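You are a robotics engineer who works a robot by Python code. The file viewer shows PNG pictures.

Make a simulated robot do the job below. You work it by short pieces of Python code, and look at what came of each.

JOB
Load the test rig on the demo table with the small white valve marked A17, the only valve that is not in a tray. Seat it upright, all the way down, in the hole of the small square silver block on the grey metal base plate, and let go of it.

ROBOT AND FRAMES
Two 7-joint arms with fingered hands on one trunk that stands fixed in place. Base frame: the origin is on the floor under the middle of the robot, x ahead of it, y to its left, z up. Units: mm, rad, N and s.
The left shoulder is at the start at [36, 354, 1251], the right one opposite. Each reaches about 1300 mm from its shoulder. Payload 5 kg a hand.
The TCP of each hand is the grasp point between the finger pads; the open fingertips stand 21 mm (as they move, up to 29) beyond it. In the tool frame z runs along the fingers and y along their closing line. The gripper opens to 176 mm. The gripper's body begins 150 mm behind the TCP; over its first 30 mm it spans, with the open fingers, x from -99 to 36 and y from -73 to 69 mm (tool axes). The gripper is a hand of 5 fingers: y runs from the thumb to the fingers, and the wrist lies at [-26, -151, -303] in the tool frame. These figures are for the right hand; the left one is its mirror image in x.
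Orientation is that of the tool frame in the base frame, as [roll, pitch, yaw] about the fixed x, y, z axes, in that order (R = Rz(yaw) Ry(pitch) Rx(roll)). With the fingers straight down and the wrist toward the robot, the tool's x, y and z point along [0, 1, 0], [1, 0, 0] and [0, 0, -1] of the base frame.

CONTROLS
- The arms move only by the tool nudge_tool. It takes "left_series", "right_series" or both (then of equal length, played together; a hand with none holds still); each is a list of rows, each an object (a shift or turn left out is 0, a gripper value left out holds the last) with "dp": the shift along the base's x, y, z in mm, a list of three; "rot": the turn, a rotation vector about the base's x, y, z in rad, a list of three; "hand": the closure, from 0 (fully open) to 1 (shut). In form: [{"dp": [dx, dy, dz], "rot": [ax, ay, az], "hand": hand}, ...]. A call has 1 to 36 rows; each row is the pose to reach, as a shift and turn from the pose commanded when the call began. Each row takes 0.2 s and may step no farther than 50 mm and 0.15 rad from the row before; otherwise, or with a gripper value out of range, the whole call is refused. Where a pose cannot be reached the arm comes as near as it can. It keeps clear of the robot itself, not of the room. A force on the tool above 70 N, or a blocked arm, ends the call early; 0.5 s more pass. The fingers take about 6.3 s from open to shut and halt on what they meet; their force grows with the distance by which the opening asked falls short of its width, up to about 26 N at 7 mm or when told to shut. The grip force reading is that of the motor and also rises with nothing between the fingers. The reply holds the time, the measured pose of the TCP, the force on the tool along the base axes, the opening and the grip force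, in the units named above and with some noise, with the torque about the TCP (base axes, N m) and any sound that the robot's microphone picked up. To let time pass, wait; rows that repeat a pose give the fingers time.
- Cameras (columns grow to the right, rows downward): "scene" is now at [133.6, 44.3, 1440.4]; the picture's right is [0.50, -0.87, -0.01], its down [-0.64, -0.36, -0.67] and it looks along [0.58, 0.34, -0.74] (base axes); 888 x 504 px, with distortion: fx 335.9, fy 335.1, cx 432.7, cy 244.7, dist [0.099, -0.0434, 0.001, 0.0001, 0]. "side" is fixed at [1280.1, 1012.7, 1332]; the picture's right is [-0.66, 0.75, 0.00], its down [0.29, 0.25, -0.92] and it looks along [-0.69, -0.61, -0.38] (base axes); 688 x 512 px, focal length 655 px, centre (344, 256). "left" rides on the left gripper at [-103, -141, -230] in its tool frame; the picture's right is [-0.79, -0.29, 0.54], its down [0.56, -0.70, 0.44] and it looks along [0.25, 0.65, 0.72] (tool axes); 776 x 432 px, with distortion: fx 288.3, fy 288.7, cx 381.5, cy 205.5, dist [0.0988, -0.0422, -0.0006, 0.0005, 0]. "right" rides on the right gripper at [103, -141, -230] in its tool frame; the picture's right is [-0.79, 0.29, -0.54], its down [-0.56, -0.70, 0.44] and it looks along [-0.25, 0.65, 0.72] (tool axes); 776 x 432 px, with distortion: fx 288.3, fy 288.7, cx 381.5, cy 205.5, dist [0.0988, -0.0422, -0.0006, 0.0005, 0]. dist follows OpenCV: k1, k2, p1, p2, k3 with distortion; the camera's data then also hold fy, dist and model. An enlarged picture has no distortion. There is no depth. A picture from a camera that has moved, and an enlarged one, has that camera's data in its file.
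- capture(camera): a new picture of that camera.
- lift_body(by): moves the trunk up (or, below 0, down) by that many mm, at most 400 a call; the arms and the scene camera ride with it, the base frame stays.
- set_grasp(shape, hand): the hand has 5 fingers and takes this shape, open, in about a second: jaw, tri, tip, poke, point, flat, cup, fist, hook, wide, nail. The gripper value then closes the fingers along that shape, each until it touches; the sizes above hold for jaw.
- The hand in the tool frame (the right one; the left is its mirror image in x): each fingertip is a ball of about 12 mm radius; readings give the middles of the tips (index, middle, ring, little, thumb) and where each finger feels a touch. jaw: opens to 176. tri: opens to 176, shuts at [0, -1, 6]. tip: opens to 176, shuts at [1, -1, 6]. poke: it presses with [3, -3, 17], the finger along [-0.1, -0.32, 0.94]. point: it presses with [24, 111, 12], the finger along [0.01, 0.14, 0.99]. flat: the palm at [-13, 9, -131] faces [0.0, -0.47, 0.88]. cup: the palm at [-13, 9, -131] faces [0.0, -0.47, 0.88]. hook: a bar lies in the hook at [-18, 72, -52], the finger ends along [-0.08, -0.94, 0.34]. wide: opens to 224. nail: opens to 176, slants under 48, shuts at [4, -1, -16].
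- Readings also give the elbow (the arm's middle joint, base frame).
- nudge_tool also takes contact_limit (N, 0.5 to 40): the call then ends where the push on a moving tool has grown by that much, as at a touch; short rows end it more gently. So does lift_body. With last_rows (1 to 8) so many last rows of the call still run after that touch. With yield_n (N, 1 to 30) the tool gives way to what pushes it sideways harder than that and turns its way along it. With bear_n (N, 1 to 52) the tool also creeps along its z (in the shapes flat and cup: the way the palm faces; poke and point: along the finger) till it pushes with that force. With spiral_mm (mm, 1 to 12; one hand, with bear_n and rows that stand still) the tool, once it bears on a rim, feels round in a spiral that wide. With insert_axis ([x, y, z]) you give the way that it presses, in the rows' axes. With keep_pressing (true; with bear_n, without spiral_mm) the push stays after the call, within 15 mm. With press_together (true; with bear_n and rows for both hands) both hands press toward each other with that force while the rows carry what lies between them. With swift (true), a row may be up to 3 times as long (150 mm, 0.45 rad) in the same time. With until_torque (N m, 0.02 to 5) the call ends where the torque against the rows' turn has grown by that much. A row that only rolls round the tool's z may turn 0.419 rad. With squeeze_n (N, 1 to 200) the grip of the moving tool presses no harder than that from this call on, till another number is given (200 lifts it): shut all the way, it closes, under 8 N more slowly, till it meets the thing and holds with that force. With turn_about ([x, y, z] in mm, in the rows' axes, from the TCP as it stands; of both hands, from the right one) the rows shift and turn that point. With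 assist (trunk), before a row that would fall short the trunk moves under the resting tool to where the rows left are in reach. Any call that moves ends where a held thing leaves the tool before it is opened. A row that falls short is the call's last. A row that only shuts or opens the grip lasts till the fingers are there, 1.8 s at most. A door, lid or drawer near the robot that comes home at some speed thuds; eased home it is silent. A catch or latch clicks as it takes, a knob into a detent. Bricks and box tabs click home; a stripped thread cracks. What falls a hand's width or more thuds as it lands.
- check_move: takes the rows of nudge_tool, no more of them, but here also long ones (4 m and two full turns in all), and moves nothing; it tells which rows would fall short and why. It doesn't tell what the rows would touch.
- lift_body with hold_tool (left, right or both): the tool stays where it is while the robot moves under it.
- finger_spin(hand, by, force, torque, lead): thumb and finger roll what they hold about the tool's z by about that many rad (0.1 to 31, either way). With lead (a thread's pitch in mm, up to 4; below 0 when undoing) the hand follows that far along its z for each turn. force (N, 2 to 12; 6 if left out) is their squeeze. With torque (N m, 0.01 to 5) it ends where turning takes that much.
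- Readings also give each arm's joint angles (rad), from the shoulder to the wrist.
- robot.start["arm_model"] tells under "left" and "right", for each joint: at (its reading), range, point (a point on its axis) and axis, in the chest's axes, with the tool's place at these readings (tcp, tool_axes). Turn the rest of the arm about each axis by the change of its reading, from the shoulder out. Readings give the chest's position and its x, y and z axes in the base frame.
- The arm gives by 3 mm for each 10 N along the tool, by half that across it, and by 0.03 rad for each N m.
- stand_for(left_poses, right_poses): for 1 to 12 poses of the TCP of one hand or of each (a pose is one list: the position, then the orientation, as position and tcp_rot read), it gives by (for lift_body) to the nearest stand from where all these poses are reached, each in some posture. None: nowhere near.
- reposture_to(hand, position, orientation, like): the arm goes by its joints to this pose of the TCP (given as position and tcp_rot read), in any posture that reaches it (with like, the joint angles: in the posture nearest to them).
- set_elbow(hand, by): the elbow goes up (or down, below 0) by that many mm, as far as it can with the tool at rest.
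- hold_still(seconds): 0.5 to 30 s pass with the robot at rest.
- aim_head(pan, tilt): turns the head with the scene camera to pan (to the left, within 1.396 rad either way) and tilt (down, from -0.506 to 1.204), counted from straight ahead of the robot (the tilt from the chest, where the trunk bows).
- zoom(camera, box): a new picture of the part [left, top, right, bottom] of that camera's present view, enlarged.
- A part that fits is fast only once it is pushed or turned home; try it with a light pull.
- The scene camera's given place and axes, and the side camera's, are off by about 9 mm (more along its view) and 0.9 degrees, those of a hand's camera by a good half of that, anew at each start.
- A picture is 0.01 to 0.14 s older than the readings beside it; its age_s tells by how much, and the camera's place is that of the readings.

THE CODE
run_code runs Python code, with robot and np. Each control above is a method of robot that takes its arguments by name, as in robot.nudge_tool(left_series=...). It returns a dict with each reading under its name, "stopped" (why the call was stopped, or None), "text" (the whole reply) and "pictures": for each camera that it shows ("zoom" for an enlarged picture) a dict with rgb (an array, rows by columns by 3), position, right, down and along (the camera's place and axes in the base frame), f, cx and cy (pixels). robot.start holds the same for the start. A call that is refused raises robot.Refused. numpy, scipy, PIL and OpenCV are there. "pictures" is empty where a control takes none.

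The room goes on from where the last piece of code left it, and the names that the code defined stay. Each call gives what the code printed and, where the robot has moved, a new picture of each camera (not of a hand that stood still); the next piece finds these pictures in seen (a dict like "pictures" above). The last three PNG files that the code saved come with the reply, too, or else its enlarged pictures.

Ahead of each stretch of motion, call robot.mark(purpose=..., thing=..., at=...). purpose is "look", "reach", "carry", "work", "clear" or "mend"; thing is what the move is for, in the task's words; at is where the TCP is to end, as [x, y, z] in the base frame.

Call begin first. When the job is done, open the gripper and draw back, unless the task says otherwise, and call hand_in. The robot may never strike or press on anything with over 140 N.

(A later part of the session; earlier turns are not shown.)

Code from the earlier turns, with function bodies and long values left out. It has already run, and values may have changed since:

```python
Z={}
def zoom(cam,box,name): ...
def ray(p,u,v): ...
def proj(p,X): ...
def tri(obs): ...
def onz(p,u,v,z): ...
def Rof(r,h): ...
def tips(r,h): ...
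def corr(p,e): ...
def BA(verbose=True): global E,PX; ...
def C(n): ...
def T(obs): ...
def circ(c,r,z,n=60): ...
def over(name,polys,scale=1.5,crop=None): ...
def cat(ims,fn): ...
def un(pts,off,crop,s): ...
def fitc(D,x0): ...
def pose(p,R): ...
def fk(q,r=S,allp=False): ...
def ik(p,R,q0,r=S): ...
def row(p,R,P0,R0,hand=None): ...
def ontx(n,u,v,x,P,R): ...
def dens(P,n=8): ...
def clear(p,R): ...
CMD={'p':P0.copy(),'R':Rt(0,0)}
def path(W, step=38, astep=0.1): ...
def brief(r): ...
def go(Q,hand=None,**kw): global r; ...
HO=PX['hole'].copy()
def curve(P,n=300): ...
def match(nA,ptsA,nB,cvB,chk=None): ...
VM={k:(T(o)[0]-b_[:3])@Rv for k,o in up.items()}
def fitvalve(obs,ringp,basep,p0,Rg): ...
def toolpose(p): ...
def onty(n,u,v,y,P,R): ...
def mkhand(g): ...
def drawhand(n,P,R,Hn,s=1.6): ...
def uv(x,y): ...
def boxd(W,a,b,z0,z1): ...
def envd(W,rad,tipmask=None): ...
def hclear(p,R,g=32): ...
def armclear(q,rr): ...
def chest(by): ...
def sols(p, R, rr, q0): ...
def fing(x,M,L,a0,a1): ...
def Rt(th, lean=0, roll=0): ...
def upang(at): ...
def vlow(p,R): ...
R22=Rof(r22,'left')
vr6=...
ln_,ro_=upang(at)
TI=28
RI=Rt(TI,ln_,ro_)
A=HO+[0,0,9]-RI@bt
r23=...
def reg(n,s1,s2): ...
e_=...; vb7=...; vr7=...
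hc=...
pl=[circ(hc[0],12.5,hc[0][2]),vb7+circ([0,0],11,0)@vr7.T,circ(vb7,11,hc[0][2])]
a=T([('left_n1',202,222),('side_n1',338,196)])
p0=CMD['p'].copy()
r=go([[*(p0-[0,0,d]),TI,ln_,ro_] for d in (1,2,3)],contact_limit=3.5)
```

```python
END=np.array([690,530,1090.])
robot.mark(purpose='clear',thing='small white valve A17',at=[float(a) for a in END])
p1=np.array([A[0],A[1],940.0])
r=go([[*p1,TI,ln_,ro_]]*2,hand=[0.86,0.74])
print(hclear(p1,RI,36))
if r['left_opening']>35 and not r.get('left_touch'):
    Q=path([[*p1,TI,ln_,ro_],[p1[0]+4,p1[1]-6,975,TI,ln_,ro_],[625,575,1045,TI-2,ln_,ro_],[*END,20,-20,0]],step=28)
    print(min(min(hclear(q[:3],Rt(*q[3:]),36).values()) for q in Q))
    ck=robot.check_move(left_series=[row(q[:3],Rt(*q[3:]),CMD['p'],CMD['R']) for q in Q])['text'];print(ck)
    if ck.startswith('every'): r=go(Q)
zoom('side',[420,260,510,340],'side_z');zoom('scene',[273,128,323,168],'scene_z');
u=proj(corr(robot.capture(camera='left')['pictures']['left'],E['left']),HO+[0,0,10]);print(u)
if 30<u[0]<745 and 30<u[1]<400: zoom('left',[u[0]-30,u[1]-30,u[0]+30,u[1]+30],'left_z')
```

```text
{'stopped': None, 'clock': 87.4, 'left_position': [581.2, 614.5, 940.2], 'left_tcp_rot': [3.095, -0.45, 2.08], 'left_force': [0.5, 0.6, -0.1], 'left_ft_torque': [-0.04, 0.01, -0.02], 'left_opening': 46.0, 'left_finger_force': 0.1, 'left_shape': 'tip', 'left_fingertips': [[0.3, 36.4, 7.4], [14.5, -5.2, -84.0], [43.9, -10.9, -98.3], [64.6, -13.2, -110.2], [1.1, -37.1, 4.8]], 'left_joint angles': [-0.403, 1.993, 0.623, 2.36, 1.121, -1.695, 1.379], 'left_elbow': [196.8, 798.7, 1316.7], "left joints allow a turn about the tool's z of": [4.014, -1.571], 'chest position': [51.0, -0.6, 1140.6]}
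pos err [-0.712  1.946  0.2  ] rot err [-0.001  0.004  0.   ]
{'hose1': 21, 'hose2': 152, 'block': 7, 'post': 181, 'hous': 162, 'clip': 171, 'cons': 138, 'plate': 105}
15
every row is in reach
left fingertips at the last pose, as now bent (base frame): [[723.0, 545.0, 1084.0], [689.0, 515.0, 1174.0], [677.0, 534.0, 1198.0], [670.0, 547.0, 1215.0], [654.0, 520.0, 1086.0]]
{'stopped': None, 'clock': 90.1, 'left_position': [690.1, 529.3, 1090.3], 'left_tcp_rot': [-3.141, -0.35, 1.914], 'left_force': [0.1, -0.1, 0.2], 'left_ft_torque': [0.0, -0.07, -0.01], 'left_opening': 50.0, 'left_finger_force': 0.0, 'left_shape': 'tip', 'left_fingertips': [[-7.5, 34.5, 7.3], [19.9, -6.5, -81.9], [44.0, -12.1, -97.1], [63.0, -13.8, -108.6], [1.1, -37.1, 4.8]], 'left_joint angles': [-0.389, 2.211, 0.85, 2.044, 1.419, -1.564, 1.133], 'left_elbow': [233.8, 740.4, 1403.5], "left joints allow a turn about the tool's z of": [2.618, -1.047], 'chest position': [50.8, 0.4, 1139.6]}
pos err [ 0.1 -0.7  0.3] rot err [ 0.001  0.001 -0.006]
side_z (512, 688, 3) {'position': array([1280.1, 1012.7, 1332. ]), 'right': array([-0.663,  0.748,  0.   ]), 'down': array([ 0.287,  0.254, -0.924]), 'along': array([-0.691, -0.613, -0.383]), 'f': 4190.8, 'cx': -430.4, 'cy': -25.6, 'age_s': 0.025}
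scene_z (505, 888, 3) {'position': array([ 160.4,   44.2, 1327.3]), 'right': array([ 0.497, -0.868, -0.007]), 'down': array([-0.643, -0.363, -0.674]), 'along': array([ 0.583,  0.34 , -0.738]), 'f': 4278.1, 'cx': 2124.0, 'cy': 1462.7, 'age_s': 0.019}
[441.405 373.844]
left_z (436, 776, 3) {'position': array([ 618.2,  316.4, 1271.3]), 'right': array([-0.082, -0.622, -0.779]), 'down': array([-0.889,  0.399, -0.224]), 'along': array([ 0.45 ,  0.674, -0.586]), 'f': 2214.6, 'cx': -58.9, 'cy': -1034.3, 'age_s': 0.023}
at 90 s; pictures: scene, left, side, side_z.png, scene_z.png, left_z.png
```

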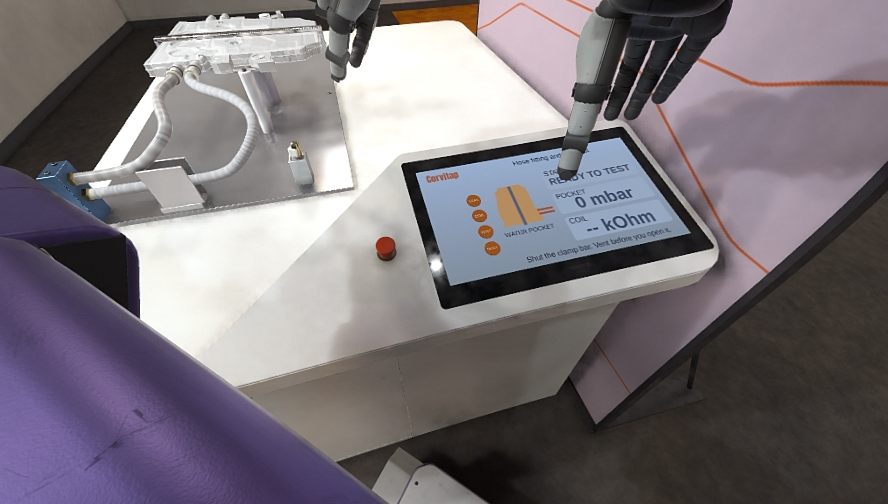

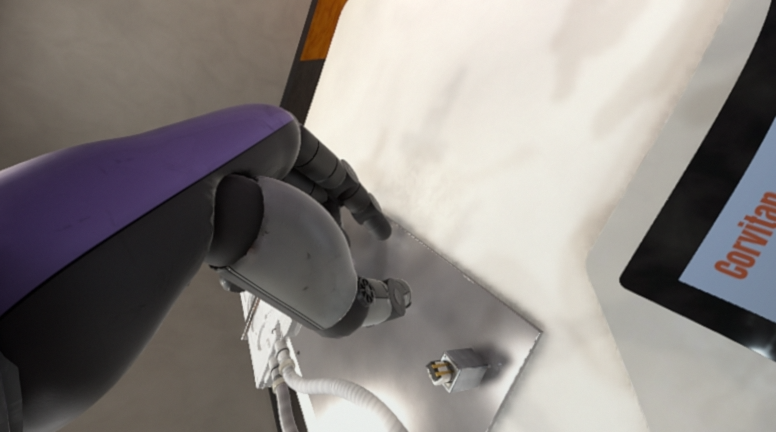

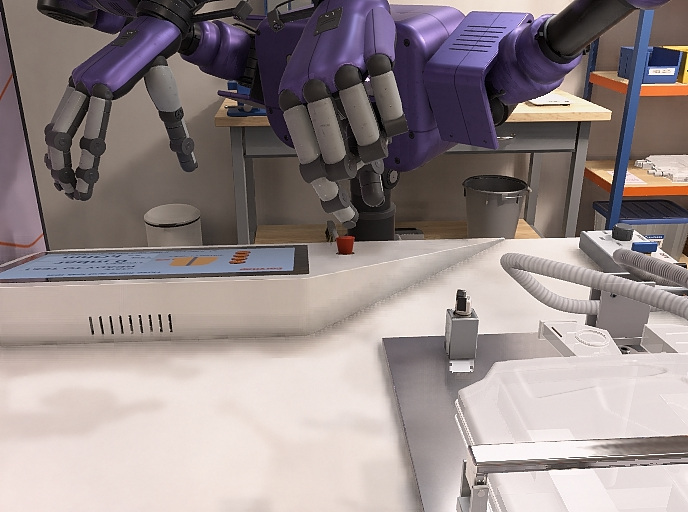

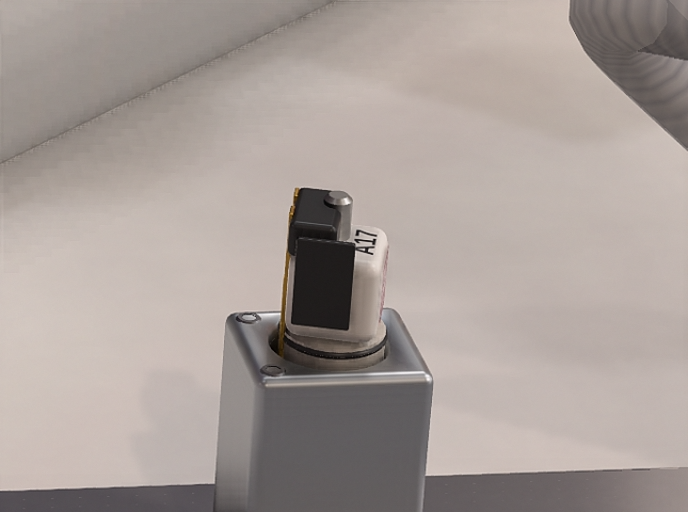

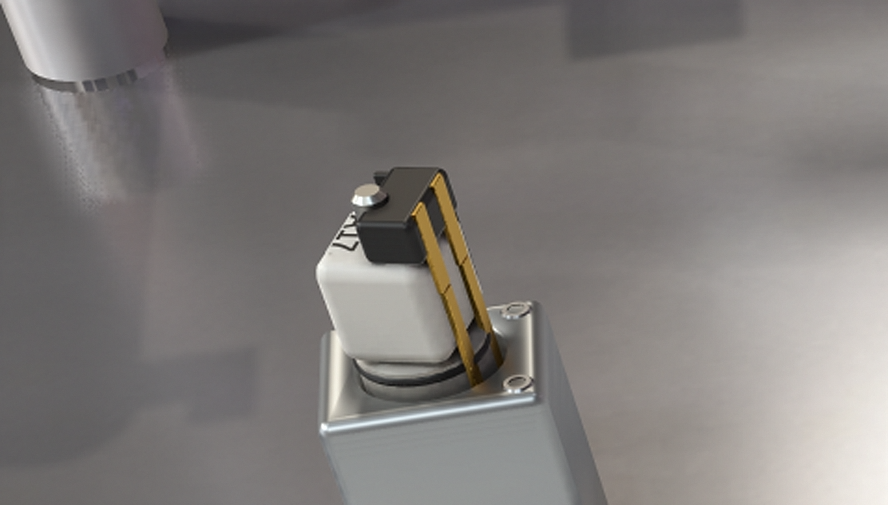

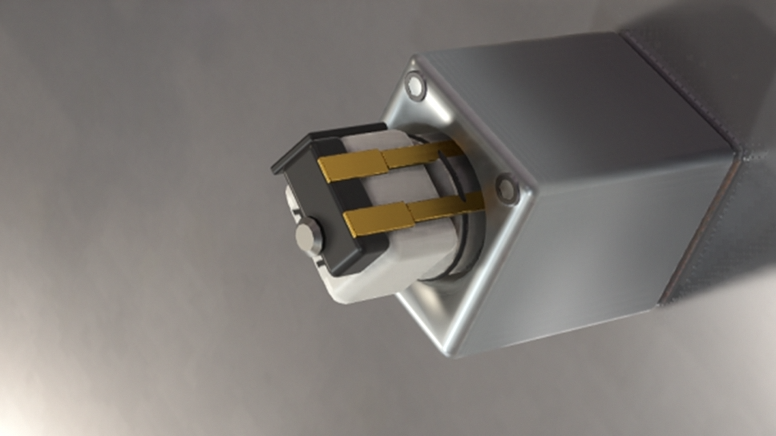

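```python
reg('left_z',(508,188),(415,86));reg('side_z',(248,317.5),(272,370));reg('scene_z',(517,383),(516,309))
vb8,vr8,e_=fitvalve([('pin','left_z',305,237),('blade1','left_z',323,169),('blade2','left_z',349,224),('plate','left_z',273,169),('pin','side_z',338,196),('blade1','side_z',292,209),('blade2','side_z',297,190),('plate','side_z',354,242),('pin','scene_z',367,191),('blade1','scene_z',437,179),('blade2','scene_z',417,208)],
[('side_z',300,349),('side_z',335,355),('side_z',365,353),('side_z',384,341),('scene_z',362,373),('scene_z',400,382),('scene_z',440,376),('scene_z',485,346),('left_z',465,230),('left_z',455,265)],[],HO-[0,0,16],vr7)
print('foot from the hole mouth',vb8-HO,'tilt deg',np.degrees(np.arccos(vr8[2,2])),e_)
```

```text
left_z [[3.4, -11.1], [2.2, -9.3]]
side_z [[-1.2, -0.1], [-1.5, -0.6]]
scene_z [[1.2, -0.4], [1.7, -1.9]]
foot from the hole mouth [ -0.606   0.941 -15.597] tilt deg 1.4101853596830045 0.226198901537316
at 90 s; pictures: none, as the robot has not moved
```

Request:
hand_in()

```text
Handed in.
```

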